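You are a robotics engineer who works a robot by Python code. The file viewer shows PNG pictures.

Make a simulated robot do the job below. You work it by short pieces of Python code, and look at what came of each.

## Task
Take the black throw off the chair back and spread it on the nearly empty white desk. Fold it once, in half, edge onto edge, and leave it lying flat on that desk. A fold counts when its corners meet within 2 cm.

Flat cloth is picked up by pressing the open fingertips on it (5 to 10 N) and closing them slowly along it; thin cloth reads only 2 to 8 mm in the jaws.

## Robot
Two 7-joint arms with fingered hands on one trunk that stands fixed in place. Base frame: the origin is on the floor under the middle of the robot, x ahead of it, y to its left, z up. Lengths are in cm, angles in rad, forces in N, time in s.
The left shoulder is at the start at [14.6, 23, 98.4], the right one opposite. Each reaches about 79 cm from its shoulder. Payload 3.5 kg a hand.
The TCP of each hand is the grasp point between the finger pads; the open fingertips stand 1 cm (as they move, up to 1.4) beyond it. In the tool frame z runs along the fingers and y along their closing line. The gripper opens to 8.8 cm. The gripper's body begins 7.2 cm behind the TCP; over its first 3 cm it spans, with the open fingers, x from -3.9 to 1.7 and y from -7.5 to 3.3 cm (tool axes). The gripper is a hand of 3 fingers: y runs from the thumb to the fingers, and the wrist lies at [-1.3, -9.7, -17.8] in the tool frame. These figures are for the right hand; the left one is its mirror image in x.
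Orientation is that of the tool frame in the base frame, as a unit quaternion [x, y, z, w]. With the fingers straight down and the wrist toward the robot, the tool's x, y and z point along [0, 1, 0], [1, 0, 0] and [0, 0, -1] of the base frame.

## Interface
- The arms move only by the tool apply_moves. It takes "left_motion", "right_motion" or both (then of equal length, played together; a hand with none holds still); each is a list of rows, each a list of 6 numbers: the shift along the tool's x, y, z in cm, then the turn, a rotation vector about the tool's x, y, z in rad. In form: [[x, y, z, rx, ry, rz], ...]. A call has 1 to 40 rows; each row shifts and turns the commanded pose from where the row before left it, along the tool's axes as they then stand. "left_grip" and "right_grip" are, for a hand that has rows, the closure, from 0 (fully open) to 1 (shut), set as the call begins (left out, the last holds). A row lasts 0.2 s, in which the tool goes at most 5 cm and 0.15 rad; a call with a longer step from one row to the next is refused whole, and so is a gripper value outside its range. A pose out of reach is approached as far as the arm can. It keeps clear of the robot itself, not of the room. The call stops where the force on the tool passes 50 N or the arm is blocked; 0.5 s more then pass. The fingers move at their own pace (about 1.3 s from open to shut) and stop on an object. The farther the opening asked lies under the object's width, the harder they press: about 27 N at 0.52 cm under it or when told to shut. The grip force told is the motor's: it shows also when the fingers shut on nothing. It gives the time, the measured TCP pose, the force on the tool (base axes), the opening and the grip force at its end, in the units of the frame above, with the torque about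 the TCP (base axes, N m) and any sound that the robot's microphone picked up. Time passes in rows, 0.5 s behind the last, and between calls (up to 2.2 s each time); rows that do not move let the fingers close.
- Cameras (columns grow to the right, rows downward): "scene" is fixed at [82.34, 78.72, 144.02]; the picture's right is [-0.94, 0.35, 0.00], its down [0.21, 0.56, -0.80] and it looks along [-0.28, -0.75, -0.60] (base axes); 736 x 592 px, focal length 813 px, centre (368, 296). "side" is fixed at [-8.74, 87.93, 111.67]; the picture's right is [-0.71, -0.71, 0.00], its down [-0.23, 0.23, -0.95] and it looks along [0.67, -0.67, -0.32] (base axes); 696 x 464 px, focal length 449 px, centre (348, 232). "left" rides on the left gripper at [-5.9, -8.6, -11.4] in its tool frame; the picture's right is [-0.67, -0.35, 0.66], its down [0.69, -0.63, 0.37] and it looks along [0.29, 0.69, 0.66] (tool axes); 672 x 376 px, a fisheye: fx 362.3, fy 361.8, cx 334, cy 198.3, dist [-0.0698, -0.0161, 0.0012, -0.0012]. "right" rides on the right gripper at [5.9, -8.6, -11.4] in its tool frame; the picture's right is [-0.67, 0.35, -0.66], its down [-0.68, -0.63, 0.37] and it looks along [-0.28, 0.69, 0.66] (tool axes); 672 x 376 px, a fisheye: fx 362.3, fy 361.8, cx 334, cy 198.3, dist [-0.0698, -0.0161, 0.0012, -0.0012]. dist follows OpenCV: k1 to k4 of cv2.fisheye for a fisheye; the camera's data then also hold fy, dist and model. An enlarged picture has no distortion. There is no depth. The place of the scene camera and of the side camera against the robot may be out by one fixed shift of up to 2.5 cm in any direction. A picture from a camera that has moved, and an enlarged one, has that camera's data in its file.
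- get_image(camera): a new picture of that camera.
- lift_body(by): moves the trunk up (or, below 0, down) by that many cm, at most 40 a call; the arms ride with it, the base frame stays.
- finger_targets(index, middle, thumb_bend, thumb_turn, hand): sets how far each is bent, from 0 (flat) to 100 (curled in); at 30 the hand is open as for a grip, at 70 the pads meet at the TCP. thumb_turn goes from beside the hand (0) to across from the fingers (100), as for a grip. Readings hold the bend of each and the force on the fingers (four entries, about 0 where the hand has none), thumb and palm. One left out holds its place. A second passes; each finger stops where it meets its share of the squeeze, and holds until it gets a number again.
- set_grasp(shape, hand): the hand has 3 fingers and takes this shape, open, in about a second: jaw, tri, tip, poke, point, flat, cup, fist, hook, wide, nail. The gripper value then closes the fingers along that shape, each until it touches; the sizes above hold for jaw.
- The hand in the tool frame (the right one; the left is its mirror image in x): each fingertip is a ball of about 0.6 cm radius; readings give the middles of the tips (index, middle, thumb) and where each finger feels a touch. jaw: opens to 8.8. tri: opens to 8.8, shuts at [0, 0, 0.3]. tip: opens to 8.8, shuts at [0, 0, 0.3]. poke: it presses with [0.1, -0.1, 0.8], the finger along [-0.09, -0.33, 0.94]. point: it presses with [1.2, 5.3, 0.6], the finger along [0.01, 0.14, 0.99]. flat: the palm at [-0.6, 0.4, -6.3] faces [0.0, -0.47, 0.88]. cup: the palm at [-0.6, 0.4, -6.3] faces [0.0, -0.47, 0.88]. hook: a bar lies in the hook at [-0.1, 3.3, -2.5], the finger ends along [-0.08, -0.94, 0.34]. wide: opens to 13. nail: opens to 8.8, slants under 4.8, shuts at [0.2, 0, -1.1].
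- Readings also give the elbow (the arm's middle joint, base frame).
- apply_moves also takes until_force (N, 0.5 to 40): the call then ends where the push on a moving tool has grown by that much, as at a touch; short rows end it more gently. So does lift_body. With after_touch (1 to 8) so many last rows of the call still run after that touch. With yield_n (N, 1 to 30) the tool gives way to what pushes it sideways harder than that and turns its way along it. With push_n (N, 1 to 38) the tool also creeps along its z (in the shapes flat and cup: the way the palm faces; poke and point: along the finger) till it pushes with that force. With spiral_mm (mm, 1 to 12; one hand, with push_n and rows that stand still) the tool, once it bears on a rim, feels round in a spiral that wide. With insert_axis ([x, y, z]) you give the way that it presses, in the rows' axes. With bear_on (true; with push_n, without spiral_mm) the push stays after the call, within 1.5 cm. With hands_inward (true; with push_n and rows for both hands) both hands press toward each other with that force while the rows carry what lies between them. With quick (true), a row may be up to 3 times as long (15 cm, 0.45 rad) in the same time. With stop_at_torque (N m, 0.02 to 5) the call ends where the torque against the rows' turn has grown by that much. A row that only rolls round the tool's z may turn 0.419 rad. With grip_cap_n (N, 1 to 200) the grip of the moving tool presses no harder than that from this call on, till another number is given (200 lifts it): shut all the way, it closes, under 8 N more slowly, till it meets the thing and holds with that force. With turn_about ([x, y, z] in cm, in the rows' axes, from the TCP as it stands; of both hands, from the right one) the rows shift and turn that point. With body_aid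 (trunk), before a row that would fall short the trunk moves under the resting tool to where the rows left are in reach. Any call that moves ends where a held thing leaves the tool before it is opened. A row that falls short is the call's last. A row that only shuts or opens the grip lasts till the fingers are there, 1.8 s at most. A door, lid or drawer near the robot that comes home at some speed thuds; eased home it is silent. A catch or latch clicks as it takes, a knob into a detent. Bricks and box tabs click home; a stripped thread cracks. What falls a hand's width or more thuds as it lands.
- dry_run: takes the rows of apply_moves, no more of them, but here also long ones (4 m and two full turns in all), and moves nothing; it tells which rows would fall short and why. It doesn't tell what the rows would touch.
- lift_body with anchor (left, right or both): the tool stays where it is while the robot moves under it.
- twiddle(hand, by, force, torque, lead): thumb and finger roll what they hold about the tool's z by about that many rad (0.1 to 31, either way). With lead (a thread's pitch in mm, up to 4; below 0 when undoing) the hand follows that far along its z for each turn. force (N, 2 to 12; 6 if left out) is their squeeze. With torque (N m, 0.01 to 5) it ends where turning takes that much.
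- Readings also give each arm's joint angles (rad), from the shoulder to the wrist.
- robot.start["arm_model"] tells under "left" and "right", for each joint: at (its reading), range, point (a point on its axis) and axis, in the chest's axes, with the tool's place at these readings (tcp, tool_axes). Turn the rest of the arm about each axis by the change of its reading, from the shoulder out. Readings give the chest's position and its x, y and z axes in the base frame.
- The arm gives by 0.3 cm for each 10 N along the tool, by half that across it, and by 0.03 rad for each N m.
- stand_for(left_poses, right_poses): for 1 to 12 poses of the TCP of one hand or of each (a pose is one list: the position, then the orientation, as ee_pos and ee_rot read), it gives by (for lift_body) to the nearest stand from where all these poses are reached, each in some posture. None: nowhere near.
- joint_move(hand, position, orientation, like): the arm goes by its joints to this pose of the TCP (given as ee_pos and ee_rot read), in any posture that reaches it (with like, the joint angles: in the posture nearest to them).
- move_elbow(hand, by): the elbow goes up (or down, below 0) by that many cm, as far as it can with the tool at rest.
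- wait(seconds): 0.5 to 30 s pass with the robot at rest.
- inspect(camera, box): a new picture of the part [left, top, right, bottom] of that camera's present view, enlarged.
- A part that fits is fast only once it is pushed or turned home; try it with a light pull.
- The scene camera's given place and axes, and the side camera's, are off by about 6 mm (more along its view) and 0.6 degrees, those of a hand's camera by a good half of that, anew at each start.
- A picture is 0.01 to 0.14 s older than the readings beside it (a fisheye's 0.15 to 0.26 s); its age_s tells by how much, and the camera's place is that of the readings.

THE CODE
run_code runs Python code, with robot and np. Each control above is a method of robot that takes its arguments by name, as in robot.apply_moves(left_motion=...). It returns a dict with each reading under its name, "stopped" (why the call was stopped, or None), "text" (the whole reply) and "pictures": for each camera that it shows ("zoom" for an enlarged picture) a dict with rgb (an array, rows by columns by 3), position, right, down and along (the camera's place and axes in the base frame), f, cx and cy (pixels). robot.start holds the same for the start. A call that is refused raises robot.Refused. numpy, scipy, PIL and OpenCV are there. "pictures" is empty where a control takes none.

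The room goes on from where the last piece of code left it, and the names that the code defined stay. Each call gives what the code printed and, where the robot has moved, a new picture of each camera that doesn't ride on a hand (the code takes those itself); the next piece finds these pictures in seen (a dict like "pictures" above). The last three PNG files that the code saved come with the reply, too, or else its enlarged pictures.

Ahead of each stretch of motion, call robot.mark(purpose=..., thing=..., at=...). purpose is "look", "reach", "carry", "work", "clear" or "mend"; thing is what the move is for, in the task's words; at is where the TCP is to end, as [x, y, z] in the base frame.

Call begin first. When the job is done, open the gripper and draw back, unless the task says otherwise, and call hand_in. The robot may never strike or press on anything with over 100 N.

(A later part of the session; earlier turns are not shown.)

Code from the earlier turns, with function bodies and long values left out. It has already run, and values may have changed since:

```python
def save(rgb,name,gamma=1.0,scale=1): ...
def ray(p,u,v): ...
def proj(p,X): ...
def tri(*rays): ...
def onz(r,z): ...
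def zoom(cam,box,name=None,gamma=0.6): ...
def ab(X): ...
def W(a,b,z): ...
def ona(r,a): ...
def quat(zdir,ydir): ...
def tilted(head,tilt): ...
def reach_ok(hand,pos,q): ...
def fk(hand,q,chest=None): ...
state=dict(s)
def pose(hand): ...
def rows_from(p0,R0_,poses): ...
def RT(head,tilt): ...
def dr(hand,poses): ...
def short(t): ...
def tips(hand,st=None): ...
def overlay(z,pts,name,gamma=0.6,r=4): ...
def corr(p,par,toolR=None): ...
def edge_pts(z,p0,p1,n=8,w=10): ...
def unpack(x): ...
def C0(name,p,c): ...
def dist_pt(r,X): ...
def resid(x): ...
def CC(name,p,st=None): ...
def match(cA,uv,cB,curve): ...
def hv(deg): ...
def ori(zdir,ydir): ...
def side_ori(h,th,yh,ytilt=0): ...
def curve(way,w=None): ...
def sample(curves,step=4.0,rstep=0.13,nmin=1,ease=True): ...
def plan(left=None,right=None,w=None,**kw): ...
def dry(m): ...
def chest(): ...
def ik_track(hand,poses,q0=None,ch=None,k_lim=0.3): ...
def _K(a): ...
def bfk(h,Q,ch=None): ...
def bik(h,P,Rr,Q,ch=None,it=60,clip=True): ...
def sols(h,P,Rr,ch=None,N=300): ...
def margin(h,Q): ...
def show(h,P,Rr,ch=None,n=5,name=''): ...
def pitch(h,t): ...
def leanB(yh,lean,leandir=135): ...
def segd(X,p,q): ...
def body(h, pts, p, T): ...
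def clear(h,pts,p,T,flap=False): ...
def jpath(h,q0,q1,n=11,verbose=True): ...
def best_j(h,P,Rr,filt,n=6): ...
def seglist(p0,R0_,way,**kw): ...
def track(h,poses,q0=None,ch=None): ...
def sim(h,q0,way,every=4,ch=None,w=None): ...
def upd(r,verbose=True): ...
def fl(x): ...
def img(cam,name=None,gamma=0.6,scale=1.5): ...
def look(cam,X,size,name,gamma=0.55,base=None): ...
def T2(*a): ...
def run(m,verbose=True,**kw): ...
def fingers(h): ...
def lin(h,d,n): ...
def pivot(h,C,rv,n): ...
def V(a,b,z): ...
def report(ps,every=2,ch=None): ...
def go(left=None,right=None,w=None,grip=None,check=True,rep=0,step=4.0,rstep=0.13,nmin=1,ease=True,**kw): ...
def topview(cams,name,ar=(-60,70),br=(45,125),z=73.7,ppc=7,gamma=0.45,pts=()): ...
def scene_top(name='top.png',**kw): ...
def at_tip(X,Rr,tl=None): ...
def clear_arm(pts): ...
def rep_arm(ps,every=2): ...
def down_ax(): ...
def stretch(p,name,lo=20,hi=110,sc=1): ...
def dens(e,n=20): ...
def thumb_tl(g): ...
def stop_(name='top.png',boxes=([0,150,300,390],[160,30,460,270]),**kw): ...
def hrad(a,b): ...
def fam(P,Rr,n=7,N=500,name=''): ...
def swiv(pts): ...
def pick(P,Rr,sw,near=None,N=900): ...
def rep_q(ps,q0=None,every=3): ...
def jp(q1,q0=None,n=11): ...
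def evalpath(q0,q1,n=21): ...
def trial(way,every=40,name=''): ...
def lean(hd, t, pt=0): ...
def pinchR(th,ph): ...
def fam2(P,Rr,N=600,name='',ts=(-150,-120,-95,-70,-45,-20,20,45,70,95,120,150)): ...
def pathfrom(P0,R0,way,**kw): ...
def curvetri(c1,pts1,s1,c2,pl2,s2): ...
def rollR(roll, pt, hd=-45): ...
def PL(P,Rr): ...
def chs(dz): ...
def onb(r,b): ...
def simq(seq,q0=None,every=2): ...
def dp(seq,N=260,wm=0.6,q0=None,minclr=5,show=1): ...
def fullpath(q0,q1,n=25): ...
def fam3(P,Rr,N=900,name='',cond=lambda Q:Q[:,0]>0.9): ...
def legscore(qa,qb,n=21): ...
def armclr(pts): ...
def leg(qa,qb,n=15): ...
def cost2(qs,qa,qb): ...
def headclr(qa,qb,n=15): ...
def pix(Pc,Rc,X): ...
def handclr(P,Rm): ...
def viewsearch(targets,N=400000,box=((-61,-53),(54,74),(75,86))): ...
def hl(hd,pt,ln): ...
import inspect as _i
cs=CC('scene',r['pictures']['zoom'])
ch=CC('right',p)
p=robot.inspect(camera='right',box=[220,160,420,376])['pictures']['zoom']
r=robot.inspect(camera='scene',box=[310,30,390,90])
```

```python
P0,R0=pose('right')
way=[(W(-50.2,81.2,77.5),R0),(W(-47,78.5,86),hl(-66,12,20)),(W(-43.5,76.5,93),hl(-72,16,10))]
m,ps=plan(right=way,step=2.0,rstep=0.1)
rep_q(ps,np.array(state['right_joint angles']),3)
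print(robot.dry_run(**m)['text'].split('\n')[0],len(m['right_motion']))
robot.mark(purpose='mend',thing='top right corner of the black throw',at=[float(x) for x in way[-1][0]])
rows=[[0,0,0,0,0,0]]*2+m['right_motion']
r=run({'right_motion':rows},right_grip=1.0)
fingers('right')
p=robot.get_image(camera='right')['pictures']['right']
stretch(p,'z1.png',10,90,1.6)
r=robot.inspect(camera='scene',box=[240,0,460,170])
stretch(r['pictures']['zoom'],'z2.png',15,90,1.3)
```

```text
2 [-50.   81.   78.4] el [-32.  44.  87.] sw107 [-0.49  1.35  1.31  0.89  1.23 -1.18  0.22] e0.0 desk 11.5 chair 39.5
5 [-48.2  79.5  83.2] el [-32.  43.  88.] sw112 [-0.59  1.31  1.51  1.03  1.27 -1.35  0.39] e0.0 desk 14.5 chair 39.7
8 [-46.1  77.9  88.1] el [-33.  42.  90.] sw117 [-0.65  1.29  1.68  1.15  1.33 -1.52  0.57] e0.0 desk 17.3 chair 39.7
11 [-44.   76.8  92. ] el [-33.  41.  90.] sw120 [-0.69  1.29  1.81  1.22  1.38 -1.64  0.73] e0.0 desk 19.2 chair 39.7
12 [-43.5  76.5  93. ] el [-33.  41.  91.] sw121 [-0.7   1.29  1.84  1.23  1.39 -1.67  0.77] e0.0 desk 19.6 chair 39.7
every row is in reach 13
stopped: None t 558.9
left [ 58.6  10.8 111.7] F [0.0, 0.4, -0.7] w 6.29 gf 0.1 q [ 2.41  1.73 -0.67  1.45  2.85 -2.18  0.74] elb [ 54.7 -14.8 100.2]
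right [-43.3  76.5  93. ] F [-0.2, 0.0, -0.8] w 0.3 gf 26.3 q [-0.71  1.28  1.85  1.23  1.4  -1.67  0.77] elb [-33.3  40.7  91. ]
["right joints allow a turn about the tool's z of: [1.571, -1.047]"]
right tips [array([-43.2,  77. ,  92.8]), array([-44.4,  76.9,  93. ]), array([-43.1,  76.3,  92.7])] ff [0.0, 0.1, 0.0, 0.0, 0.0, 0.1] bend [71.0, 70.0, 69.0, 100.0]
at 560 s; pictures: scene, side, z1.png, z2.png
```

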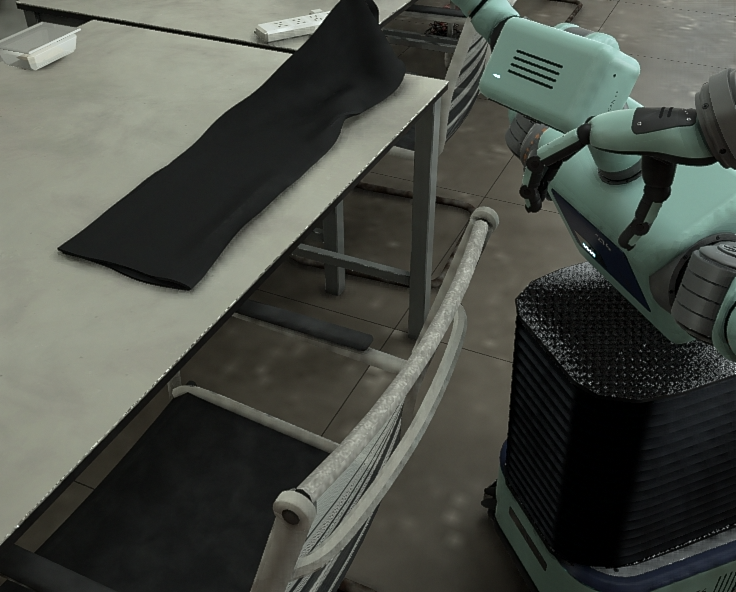

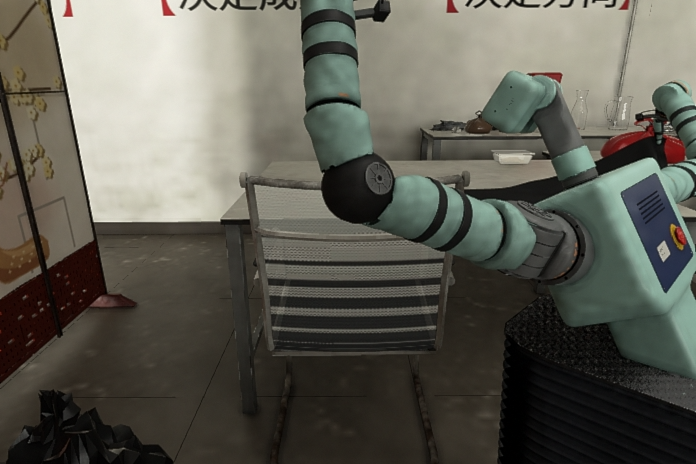

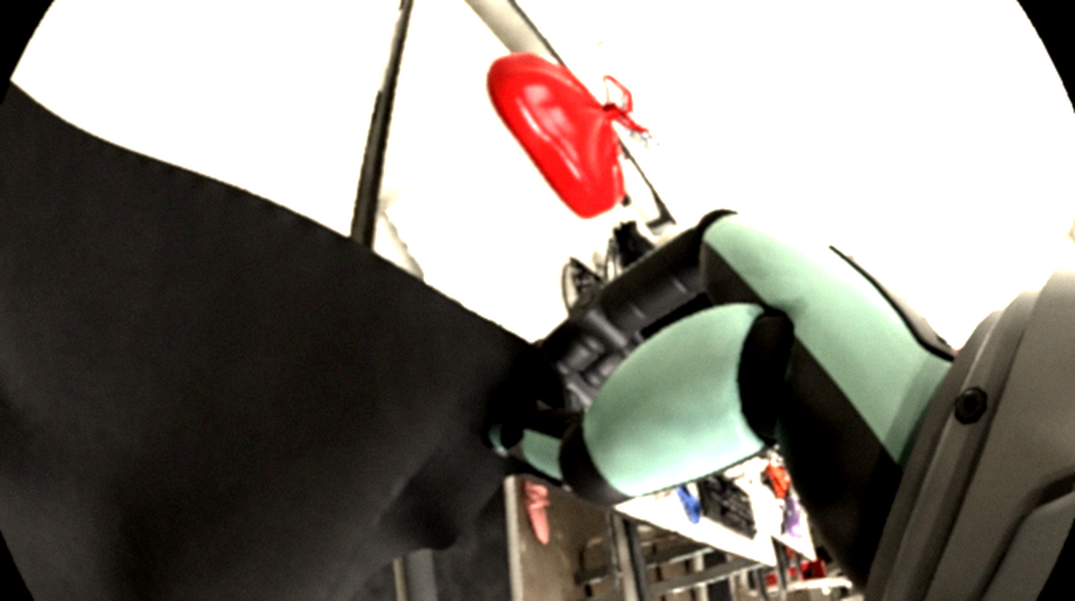

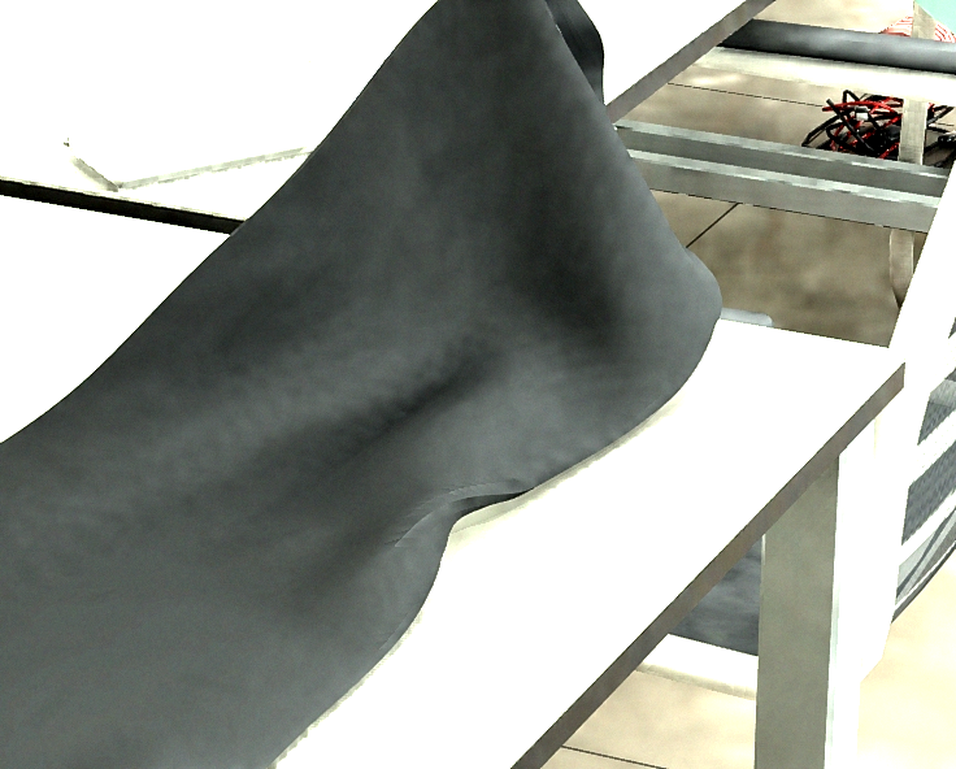

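```python
cs=CC('scene',r['pictures']['zoom'])
for uv in [(448,540),(440,580),(400,640),(530,490),(600,452),(660,410),(700,365),(720,310),(690,250),(280,765)]:
    print(uv,[ab(onz(ray(cs,uv[0]/1.3,uv[1]/1.3),z)) for z in (74.3,75.5,77)])
r2=robot.inspect(camera='side',box=[520,100,696,220])
stretch(r2['pictures']['zoom'],'z1.png',10,110,1.3)
r3=robot.get_image(camera='left')
stretch(r3['pictures']['left'],'z2.png',10,160,1.5)
```

```text
(448, 540) [array([-20.4,  70.8,  74.3]), array([-18.1,  69.6,  75.5]), array([-15.2,  68.2,  77. ])]
(440, 580) [array([-16.5,  69.3,  74.3]), array([-14.3,  68.1,  75.5]), array([-11.5,  66.7,  77. ])]
(400, 640) [array([-10.5,  68.2,  74.3]), array([-8.4, 67.1, 75.5]), array([-5.7, 65.7, 77. ])]
(530, 490) [array([-26.9,  69.6,  74.3]), array([-24.4,  68.5,  75.5]), array([-21.4,  67.1,  77. ])]
(600, 452) [array([-32.2,  68.4,  74.3]), array([-29.7,  67.3,  75.5]), array([-26.5,  65.9,  77. ])]
(660, 410) [array([-37.9,  67.8,  74.3]), array([-35.3,  66.7,  75.5]), array([-32.1,  65.3,  77. ])]
(700, 365) [array([-43.9,  68.1,  74.3]), array([-41.2,  67. ,  75.5]), array([-37.8,  65.7,  77. ])]
(720, 310) [array([-51. ,  70. ,  74.3]), array([-48.2,  68.9,  75.5]), array([-44.7,  67.4,  77. ])]
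(690, 250) [array([-58.2,  74.8,  74.3]), array([-55.3,  73.5,  75.5]), array([-51.6,  72. ,  77. ])]
(280, 765) [array([ 1.6, 67.7, 74.3]), array([ 3.5, 66.6, 75.5]), array([ 5.9, 65.2, 77. ])]
at 563 s; pictures: z1.png, z2.png
```

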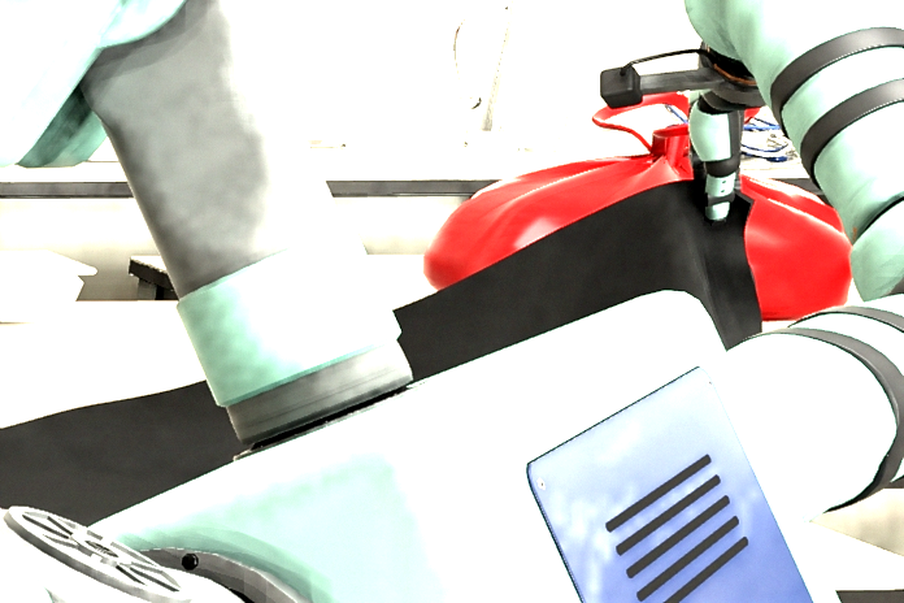

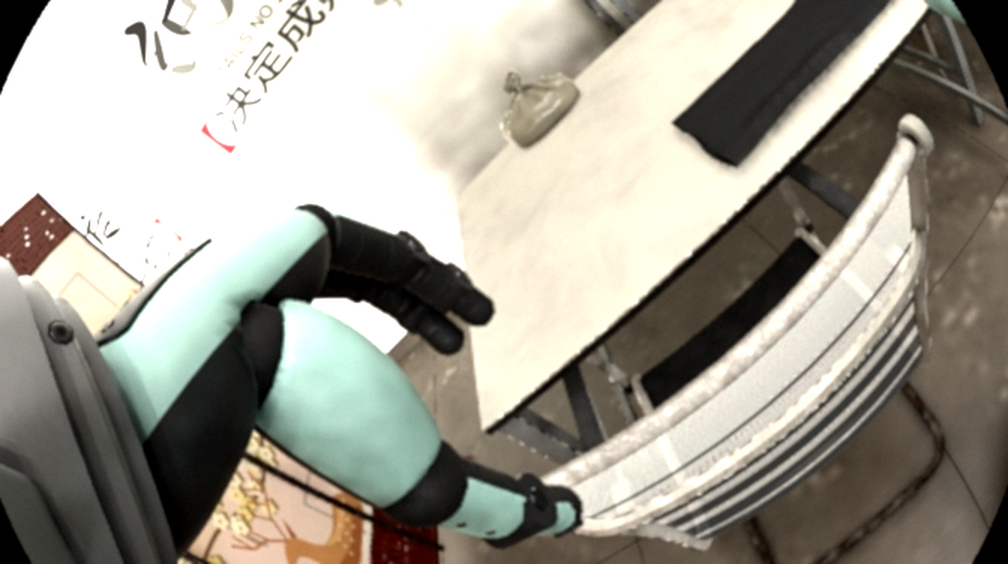

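```python
P0,R0=pose('right')
way=[(W(-42,79,101),hl(-72,22,8))]
robot.mark(purpose='mend',thing='tuck in the black throw',at=[float(x) for x in way[-1][0]])
r=go(right=way,step=1.8,rstep=0.1)
p=robot.get_image(camera='right')['pictures']['right']
stretch(p,'z1.png',10,90,1.6)
r=robot.inspect(camera='scene',box=[220,0,460,190])
stretch(r['pictures']['zoom'],'z2.png',15,90,1.3)
```

```text
stopped: None t 565.9
left [ 58.6  10.8 111.7] F [-0.4, -0.2, 0.1] w 6.29 gf 0.0 q [ 2.41  1.73 -0.67  1.45  2.85 -2.18  0.74] elb [ 54.7 -14.8 100.2]
right [-42.1  78.8 101. ] F [0.2, -0.4, -0.9] w 0.13 gf 26.4 q [-0.82  1.46  2.12  1.04  1.31 -1.66  0.68] elb [-30.9  44.   94.8]
["right joints allow a turn about the tool's z of: [1.222, -0.698]"]
at 567 s; pictures: scene, side, z1.png, z2.png
```

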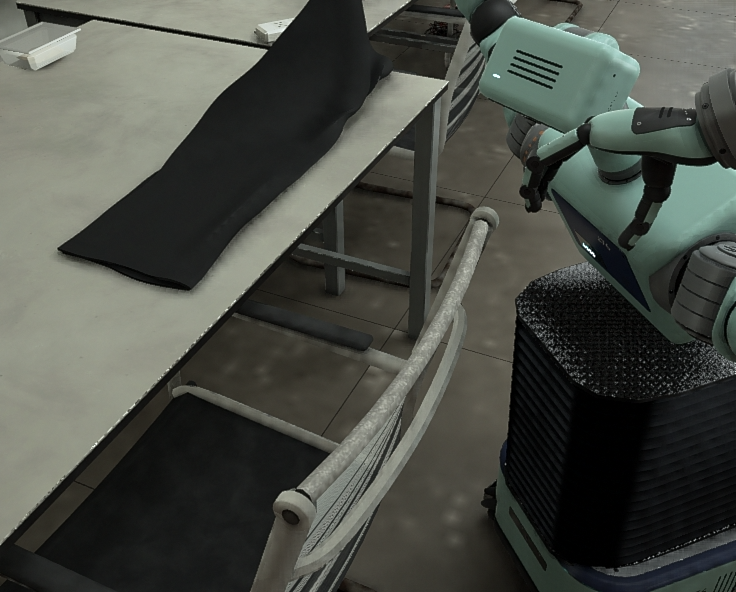

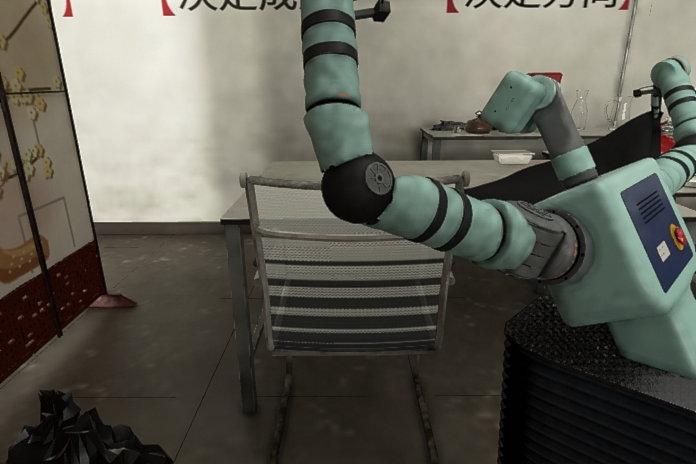

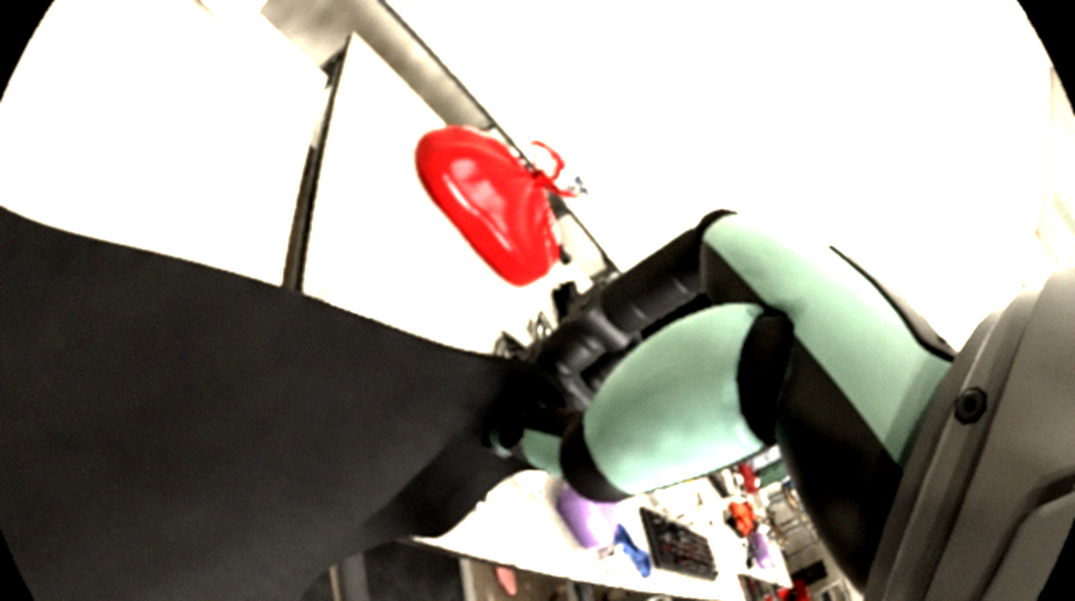

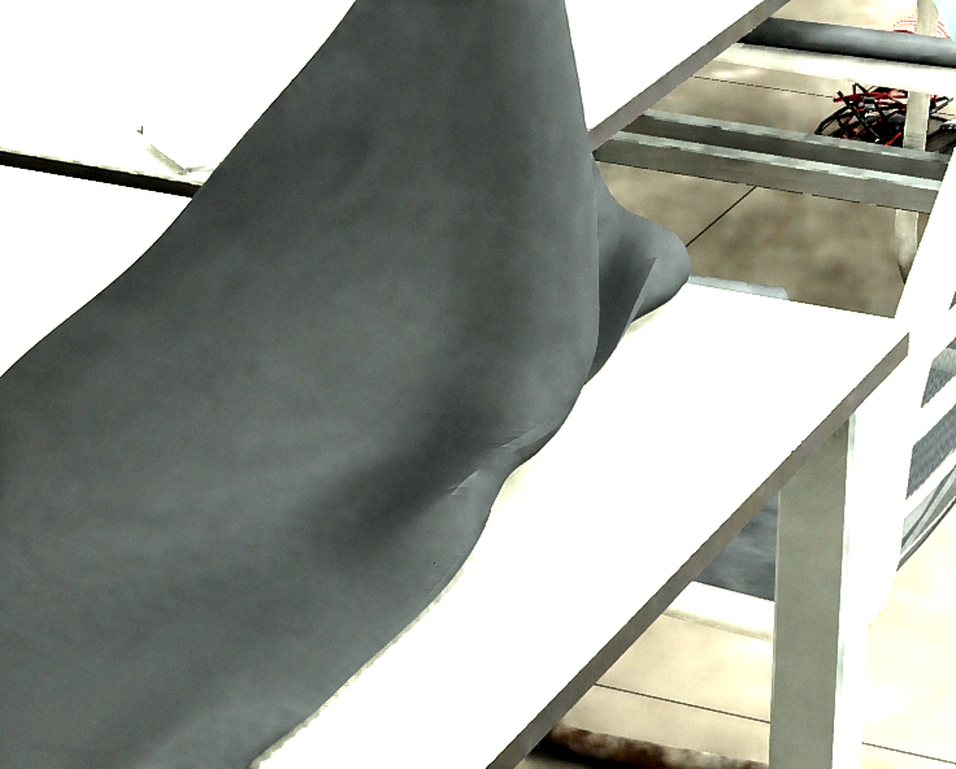

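```python
cs=CC('scene',r['pictures']['zoom'])
for uv in [(260,760),(350,680),(440,595),(490,520),(505,480),(555,435),(585,383),(630,322),(670,300),(690,265),(650,222),(610,198)]:
    print(uv,[ab(onz(ray(cs,uv[0]/1.3,uv[1]/1.3),z)) for z in (74.0,75.5,77)])
r2=robot.inspect(camera='scene',box=[335,20,425,140])
stretch(r2['pictures']['zoom'],'z1.png',20,70,1.5)
r3=robot.inspect(camera='scene',box=[30,210,130,290])
stretch(r3['pictures']['zoom'],'z2.png',10,90,1.0)
r4=robot.inspect(camera='side',box=[600,70,696,170])
stretch(r4['pictures']['zoom'],'z3.png',10,110,1.3)
```

```text
(260, 760) [array([ 7.1, 68.5, 74. ]), array([ 9.4, 67.1, 75.5]), array([11.7, 65.7, 77. ])]
(350, 680) [array([-0.9, 68.3, 74. ]), array([ 1.5, 66.9, 75.5]), array([ 4. , 65.6, 77. ])]
(440, 595) [array([-10.1,  68.4,  74. ]), array([-7.5, 67. , 75.5]), array([-4.8, 65.6, 77. ])]
(490, 520) [array([-18.4,  69.8,  74. ]), array([-15.6,  68.4,  75.5]), array([-12.7,  67. ,  77. ])]
(505, 480) [array([-22.8,  71.1,  74. ]), array([-19.9,  69.7,  75.5]), array([-17. ,  68.3,  77. ])]
(555, 435) [array([-28.8,  71.2,  74. ]), array([-25.8,  69.7,  75.5]), array([-22.7,  68.3,  77. ])]
(585, 383) [array([-35.5,  72.5,  74. ]), array([-32.3,  71. ,  75.5]), array([-29.1,  69.6,  77. ])]
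(630, 322) [array([-44.1,  73.7,  74. ]), array([-40.8,  72.2,  75.5]), array([-37.4,  70.7,  77. ])]
(670, 300) [array([-48.,  73.,  74.]), array([-44.5,  71.5,  75.5]), array([-41.,  70.,  77.])]
(690, 265) [array([-53.3,  74. ,  74. ]), array([-49.7,  72.5,  75.5]), array([-46.1,  71. ,  77. ])]
(650, 222) [array([-58.5,  78.9,  74. ]), array([-54.8,  77.3,  75.5]), array([-51.2,  75.6,  77. ])]
(610, 198) [array([-61.2,  82.7,  74. ]), array([-57.4,  81. ,  75.5]), array([-53.7,  79.3,  77. ])]
at 567 s; pictures: z1.png, z2.png, z3.png
```

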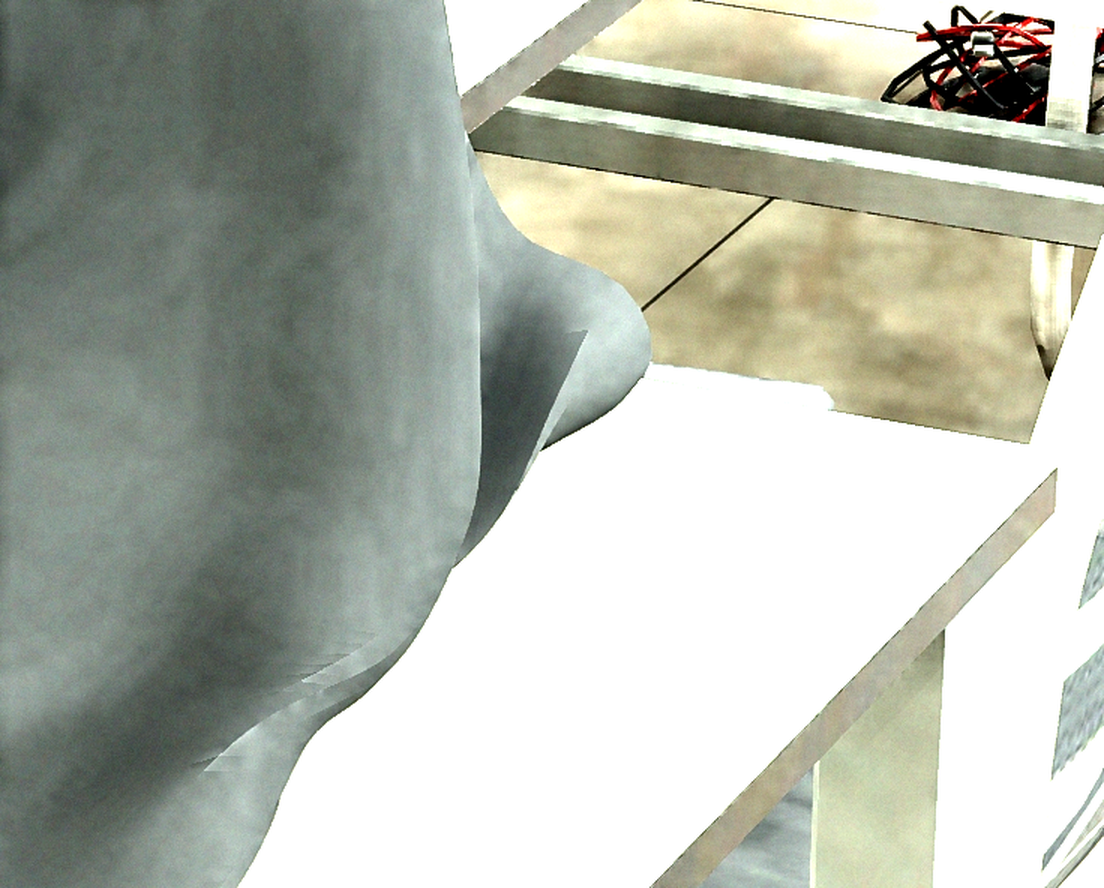

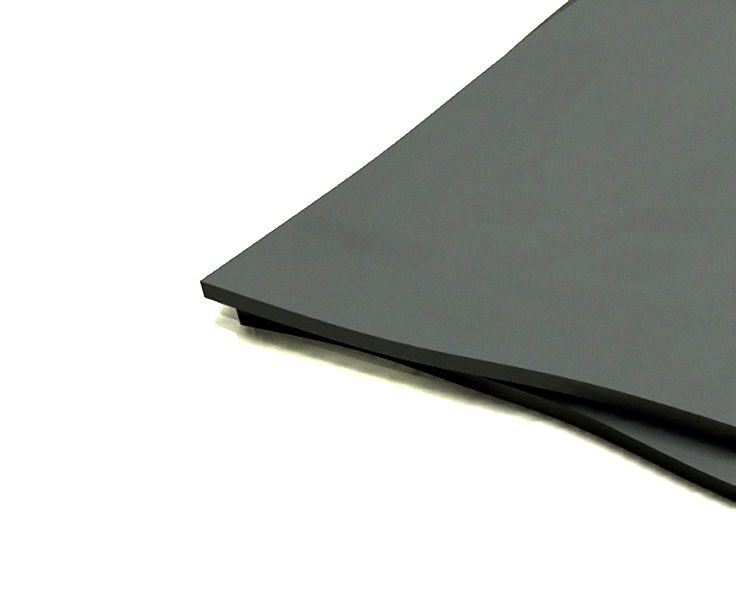

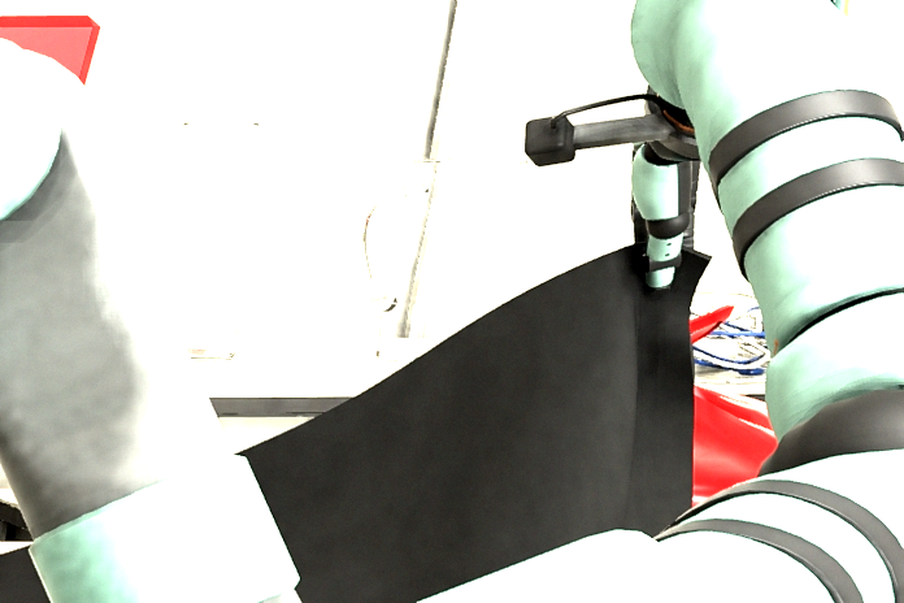

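```python
way=[(W(-40.7,70,99.8),hl(-74,16,6)),(W(-39.2,61,93),hl(-76,10,4))]
m,ps=plan(right=way,step=2.0,rstep=0.1)
rep_q(ps,np.array(state['right_joint angles']),3)
print(robot.dry_run(**m)['text'].split('\n')[0],len(m['right_motion']))
Dp=W(38.3,91.2,74.2)
print([round(float(np.linalg.norm(P-Dp)),1) for P,_ in ps['right']])
```

```text
2 [-41.4  74.3 100.6] el [-33.  42.  93.] sw130 [-0.8   1.35  2.11  1.25  1.45 -1.86  0.86] e0.0 desk 21.6 chair 39.5
5 [-40.5  69.   99.5] el [-34.  38.  92.] sw130 [-0.8   1.22  2.12  1.45  1.64 -2.07  1.05] e0.0 desk 23.4 chair 39.9
8 [-39.7  64.2  96.4] el [-36.  34.  90.] sw127 [-0.79  1.05  2.08  1.66  1.8  -2.15  1.2 ] e0.0 desk 25.4 chair 40.3
11 [-39.2  61.   93. ] el [-36.  30.  88.] sw125 [-0.76  0.92  2.02  1.82  1.87 -2.17  1.28] e0.0 desk 26.2 chair 40.5
every row is in reach 12
[85.7, 85.7, 85.7, 85.7, 85.7, 85.7, 85.7, 85.6, 85.5, 85.4, 85.3, 85.3]
at 567 s; pictures: scene, side
```

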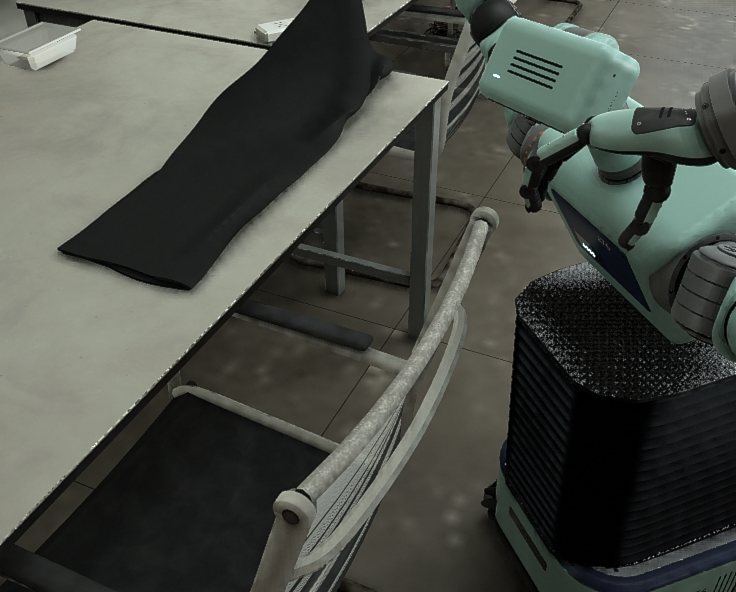

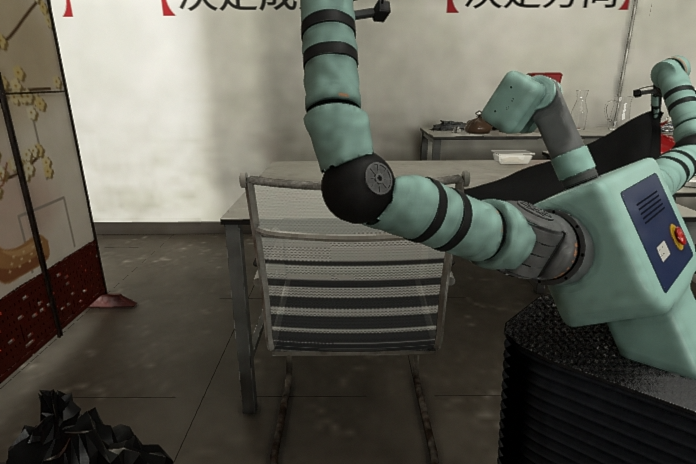

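```python
robot.mark(purpose='mend',thing='crease of the black throw',at=[float(x) for x in way[-1][0]])
r=run(m)
p=robot.get_image(camera='right')['pictures']['right']
stretch(p,'z1.png',10,90,1.6)
r=robot.inspect(camera='scene',box=[220,0,460,190])
stretch(r['pictures']['zoom'],'z2.png',15,90,1.3)
```

```text
stopped: None t 569.4
left [ 58.6  10.8 111.7] F [0.0, -0.1, -0.4] w 6.29 gf 0.0 q [ 2.43  1.72 -0.67  1.45  2.85 -2.19  0.75] elb [ 55.  -14.4  99.8]
right [-39.3  61.2  93.1] F [-0.4, 0.1, -0.6] w 0.15 gf 26.3 q [-0.78  0.91  2.04  1.8   1.87 -2.15  1.25] elb [-36.4  29.8  88.7]
["right joints allow a turn about the tool's z of: [1.047, -1.396]"]
at 570 s; pictures: scene, side, z1.png, z2.png
```

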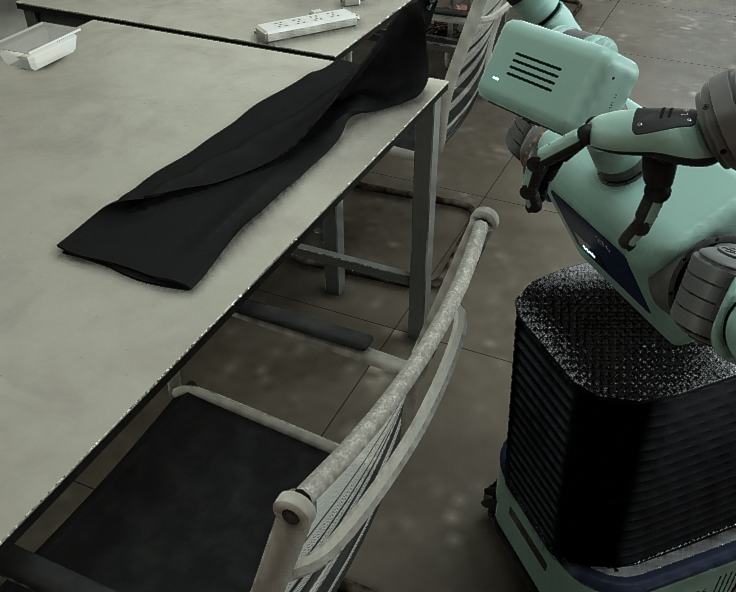

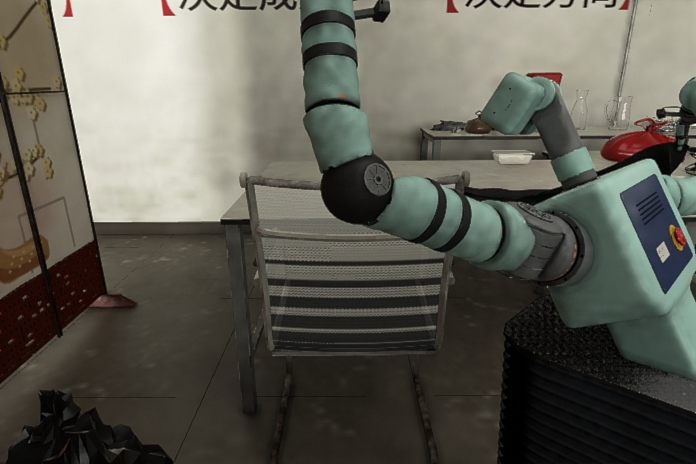

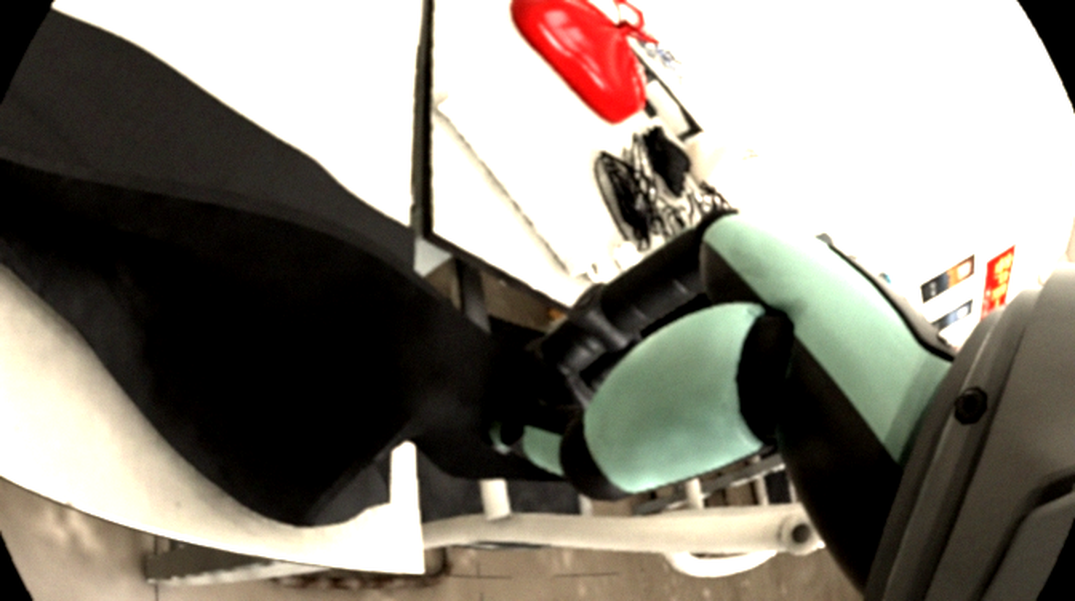

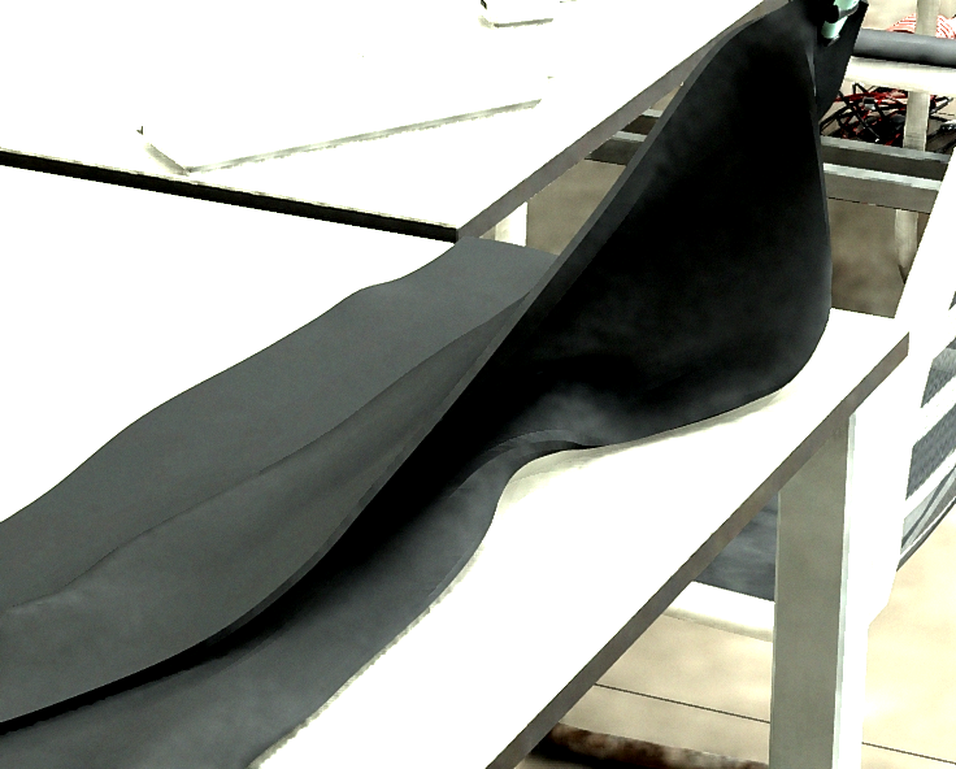

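```python
cs=CC('scene',r['pictures']['zoom']); ch=CC('right',p)
print('B',T2(ray(cs,465/1.3,238/1.3),ray(ch,414/1.6,230/1.6)),ab(onz(ray(cs,465/1.3,238/1.3),74.0)))
for uv in [(420,268),(355,292),(250,360),(140,420),(0,520)]:
    print('far',uv,ab(onz(ray(cs,uv[0]/1.3,uv[1]/1.3),73.9)))
for uv in [(260,760),(440,595),(490,520),(520,465),(580,447),(680,425),(790,380),(828,320)]:
    print(uv,[ab(onz(ray(cs,uv[0]/1.3,uv[1]/1.3),z)) for z in (74.0,75.5,77)])
for uv in [(0,262),(70,330),(130,400),(190,470),(260,515),(310,526),(360,512),(388,500),(390,450)]:
    print('h',uv,[ab(onz(ray(ch,uv[0]/1.6,uv[1]/1.6),z)) for z in (74.0,75.5,77)])
r2=robot.inspect(camera='right',box=[0,60,300,376])
stretch(r2['pictures']['zoom'],'z1.png',3,60,1.4)
r3=robot.inspect(camera='scene',box=[30,150,250,310])
stretch(r3['pictures']['zoom'],'z2.png',10,90,1.3)
r4=robot.inspect(camera='scene',box=[300,70,400,160])
stretch(r4['pictures']['zoom'],'z3.png',5,70,1.3)
```

```text
B (array([-51.7,  87.7,  74. ]), [0.03, 0.03]) [-51.8  87.7  74. ]
far (420, 268) [-46.7  88.1  73.9]
far (355, 292) [-42.   89.9  73.9]
far (250, 360) [-31.1  90.5  73.9]
far (140, 420) [-21.8  91.9  73.9]
far (0, 520) [-8.7 92.  73.9]
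(260, 760) [array([ 7.1, 68.5, 74. ]), array([ 9.4, 67.1, 75.5]), array([11.7, 65.7, 77. ])]
(440, 595) [array([-10.1,  68.4,  74. ]), array([-7.5, 67. , 75.5]), array([-4.8, 65.6, 77. ])]
(490, 520) [array([-18.4,  69.8,  74. ]), array([-15.6,  68.4,  75.5]), array([-12.7,  67. ,  77. ])]
(520, 465) [array([-24.8,  71.2,  74. ]), array([-21.8,  69.8,  75.5]), array([-18.8,  68.3,  77. ])]
(580, 447) [array([-28. ,  69.4,  74. ]), array([-25. ,  67.9,  75.5]), array([-21.9,  66.5,  77. ])]
(680, 425) [array([-32.6,  65.7,  74. ]), array([-29.5,  64.4,  75.5]), array([-26.4,  63.1,  77. ])]
(790, 380) [array([-40.4,  62.7,  74. ]), array([-37.1,  61.4,  75.5]), array([-33.8,  60.1,  77. ])]
(828, 320) [array([-48.9,  63.8,  74. ]), array([-45.4,  62.5,  75.5]), array([-41.9,  61.2,  77. ])]
h (0, 262) [array([-21. ,  70.5,  74. ]), array([-21.4,  69.7,  75.5]), array([-21.8,  68.9,  77. ])]
h (70, 330) [array([-27.3,  68.8,  74. ]), array([-27.3,  68.1,  75.5]), array([-27.4,  67.4,  77. ])]
h (130, 400) [array([-31.8,  66.4,  74. ]), array([-31.6,  65.8,  75.5]), array([-31.4,  65.2,  77. ])]
h (190, 470) [array([-35.8,  63.7,  74. ]), array([-35.4,  63.3,  75.5]), array([-35. ,  62.8,  77. ])]
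h (260, 515) [array([-40. ,  62.2,  74. ]), array([-39.4,  61.8,  75.5]), array([-38.8,  61.5,  77. ])]
h (310, 526) [array([-43.2,  62.1,  74. ]), array([-42.4,  61.8,  75.5]), array([-41.6,  61.4,  77. ])]
h (360, 512) [array([-46.7,  63.5,  74. ]), array([-45.7,  63.1,  75.5]), array([-44.7,  62.6,  77. ])]
h (388, 500) [array([-48.8,  64.6,  74. ]), array([-47.7,  64.1,  75.5]), array([-46.6,  63.6,  77. ])]
h (390, 450) [array([-49.2,  68. ,  74. ]), array([-48.1,  67.3,  75.5]), array([-46.9,  66.7,  77. ])]
at 570 s; pictures: z1.png, z2.png, z3.png
```

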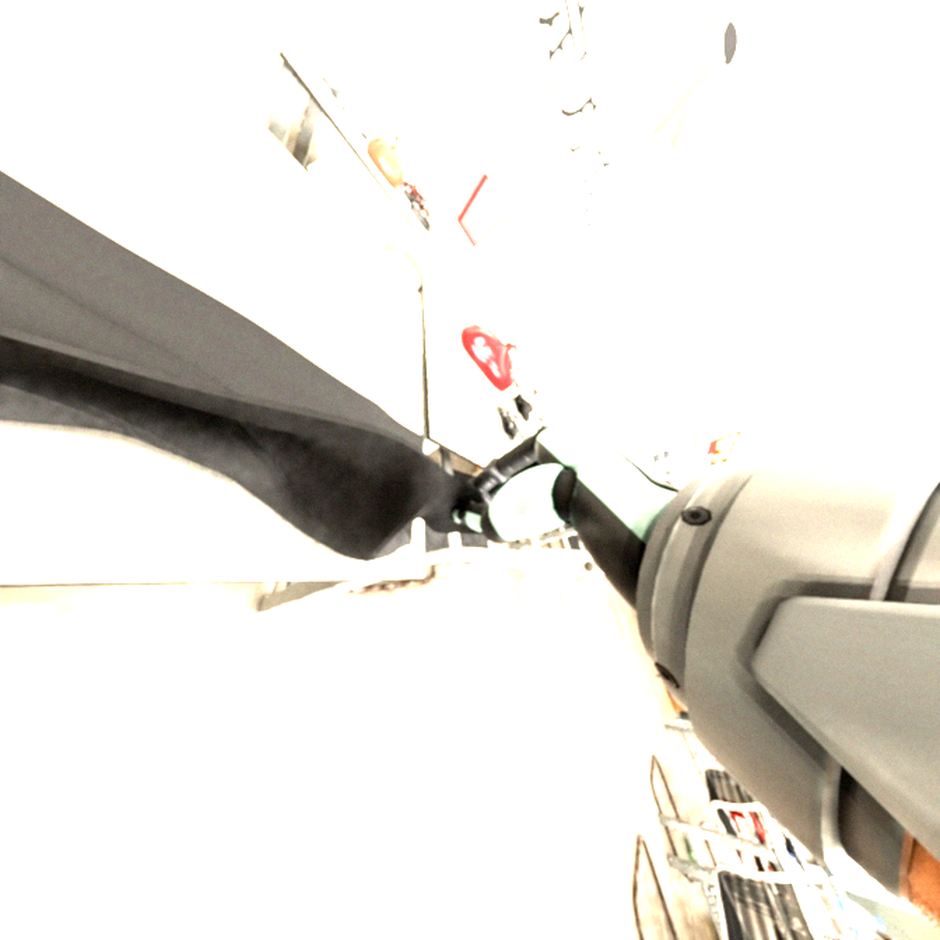

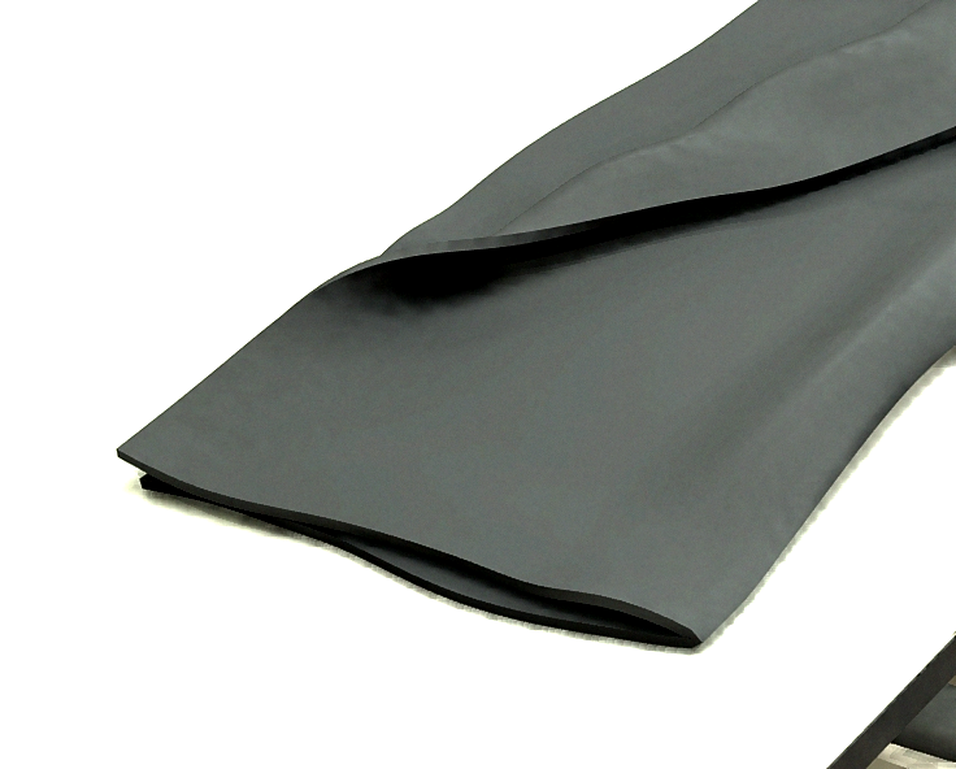

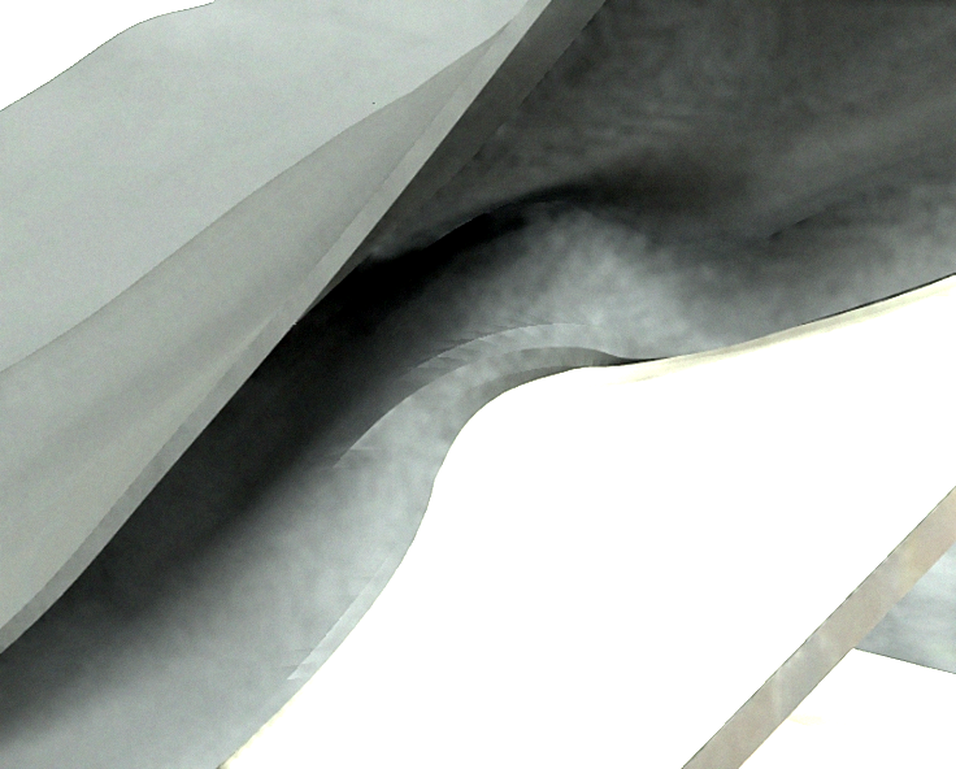

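```python
THs=np.array(state['right_fingertips'][2]);print(state['right_fingertips'])
CAM=np.array([5.9,-8.6,-11.4])
from itertools import product
for hd,pt,ln in [(-60,26,15),(-68,29,8),(-75,30,4),(-83,31,0),(-68,24,8),(-60,20,15)]:
    Rr=hl(hd,pt,ln)
    for tg in [(-49.8,84.6,74.6),(-50.5,89.2,74.6)]:
        P=W(*tg)-Rr.apply(THs)
        m_,ps_=plan(right=[(W(-44,74,94),hl(-72,20,6)),(P,Rr)],step=3,rstep=0.12)
        t=robot.dry_run(**m_)['text'].split('\n')[0]
        tr_=track('right',ps_['right'],q0=np.array(state['right_joint angles']))
        q,pts,e,er=tr_[-1]
        print((hd,pt,ln),tg,ab(P),'cam',ab(P+Rr.apply(CAM)),'q4 %.2f'%q[3],'desk',clear_arm(pts),t[:60])
```

```text
[[0.41, 0.32, 0.21], [-0.92, 0.59, 0.2], [0.22, -0.32, 0.11]]
(-60, 26, 15) (-49.8, 84.6, 74.6) [-50.   84.8  74.9] cam [-39.6  74.4  79.6] q4 0.84 desk 5.0 every row is in reach
(-60, 26, 15) (-50.5, 89.2, 74.6) [-50.7  89.4  74.9] cam [-40.3  79.   79.6] q4 0.26 desk 6.9 right hand would fall short: row 16 (row 16: the arm is stre
(-68, 29, 8) (-49.8, 84.6, 74.6) [-50.1  84.7  74.9] cam [-38.8  75.3  79.8] q4 0.91 desk 4.4 every row is in reach
(-68, 29, 8) (-50.5, 89.2, 74.6) [-50.8  89.3  74.9] cam [-39.5  79.9  79.8] q4 0.16 desk 6.7 every row is in reach
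(-75, 30, 4) (-49.8, 84.6, 74.6) [-50.1  84.7  74.9] cam [-38.1  76.5  80. ] q4 0.96 desk 4.1 every row is in reach
(-75, 30, 4) (-50.5, 89.2, 74.6) [-50.8  89.3  74.9] cam [-38.8  81.1  80. ] q4 0.41 desk 5.6 every row is in reach
(-83, 31, 0) (-49.8, 84.6, 74.6) [-50.1  84.6  74.9] cam [-37.3  77.8  80.2] q4 1.01 desk 3.8 every row is in reach
(-83, 31, 0) (-50.5, 89.2, 74.6) [-50.8  89.2  74.9] cam [-38.   82.4  80.2] q4 0.52 desk 5.1 every row is in reach
(-68, 24, 8) (-49.8, 84.6, 74.6) [-50.1  84.8  74.9] cam [-38.9  75.9  80.9] q4 0.82 desk 5.6 every row is in reach
(-68, 24, 8) (-50.5, 89.2, 74.6) [-50.8  89.4  74.9] cam [-39.6  80.5  80.9] q4 0.28 desk 8.4 right hand would fall short: row 15, 16 (row 15: the arm is 
(-60, 20, 15) (-49.8, 84.6, 74.6) [-50.   84.8  74.9] cam [-39.5  75.3  80.8] q4 0.71 desk 6.5 every row is in reach
(-60, 20, 15) (-50.5, 89.2, 74.6) [-50.7  89.4  74.9] cam [-40.2  79.9  80.8] q4 0.03 desk 9.7 right hand would fall short: row 14, 15, 16 (row 14: the arm
at 570 s; pictures: scene, side
```

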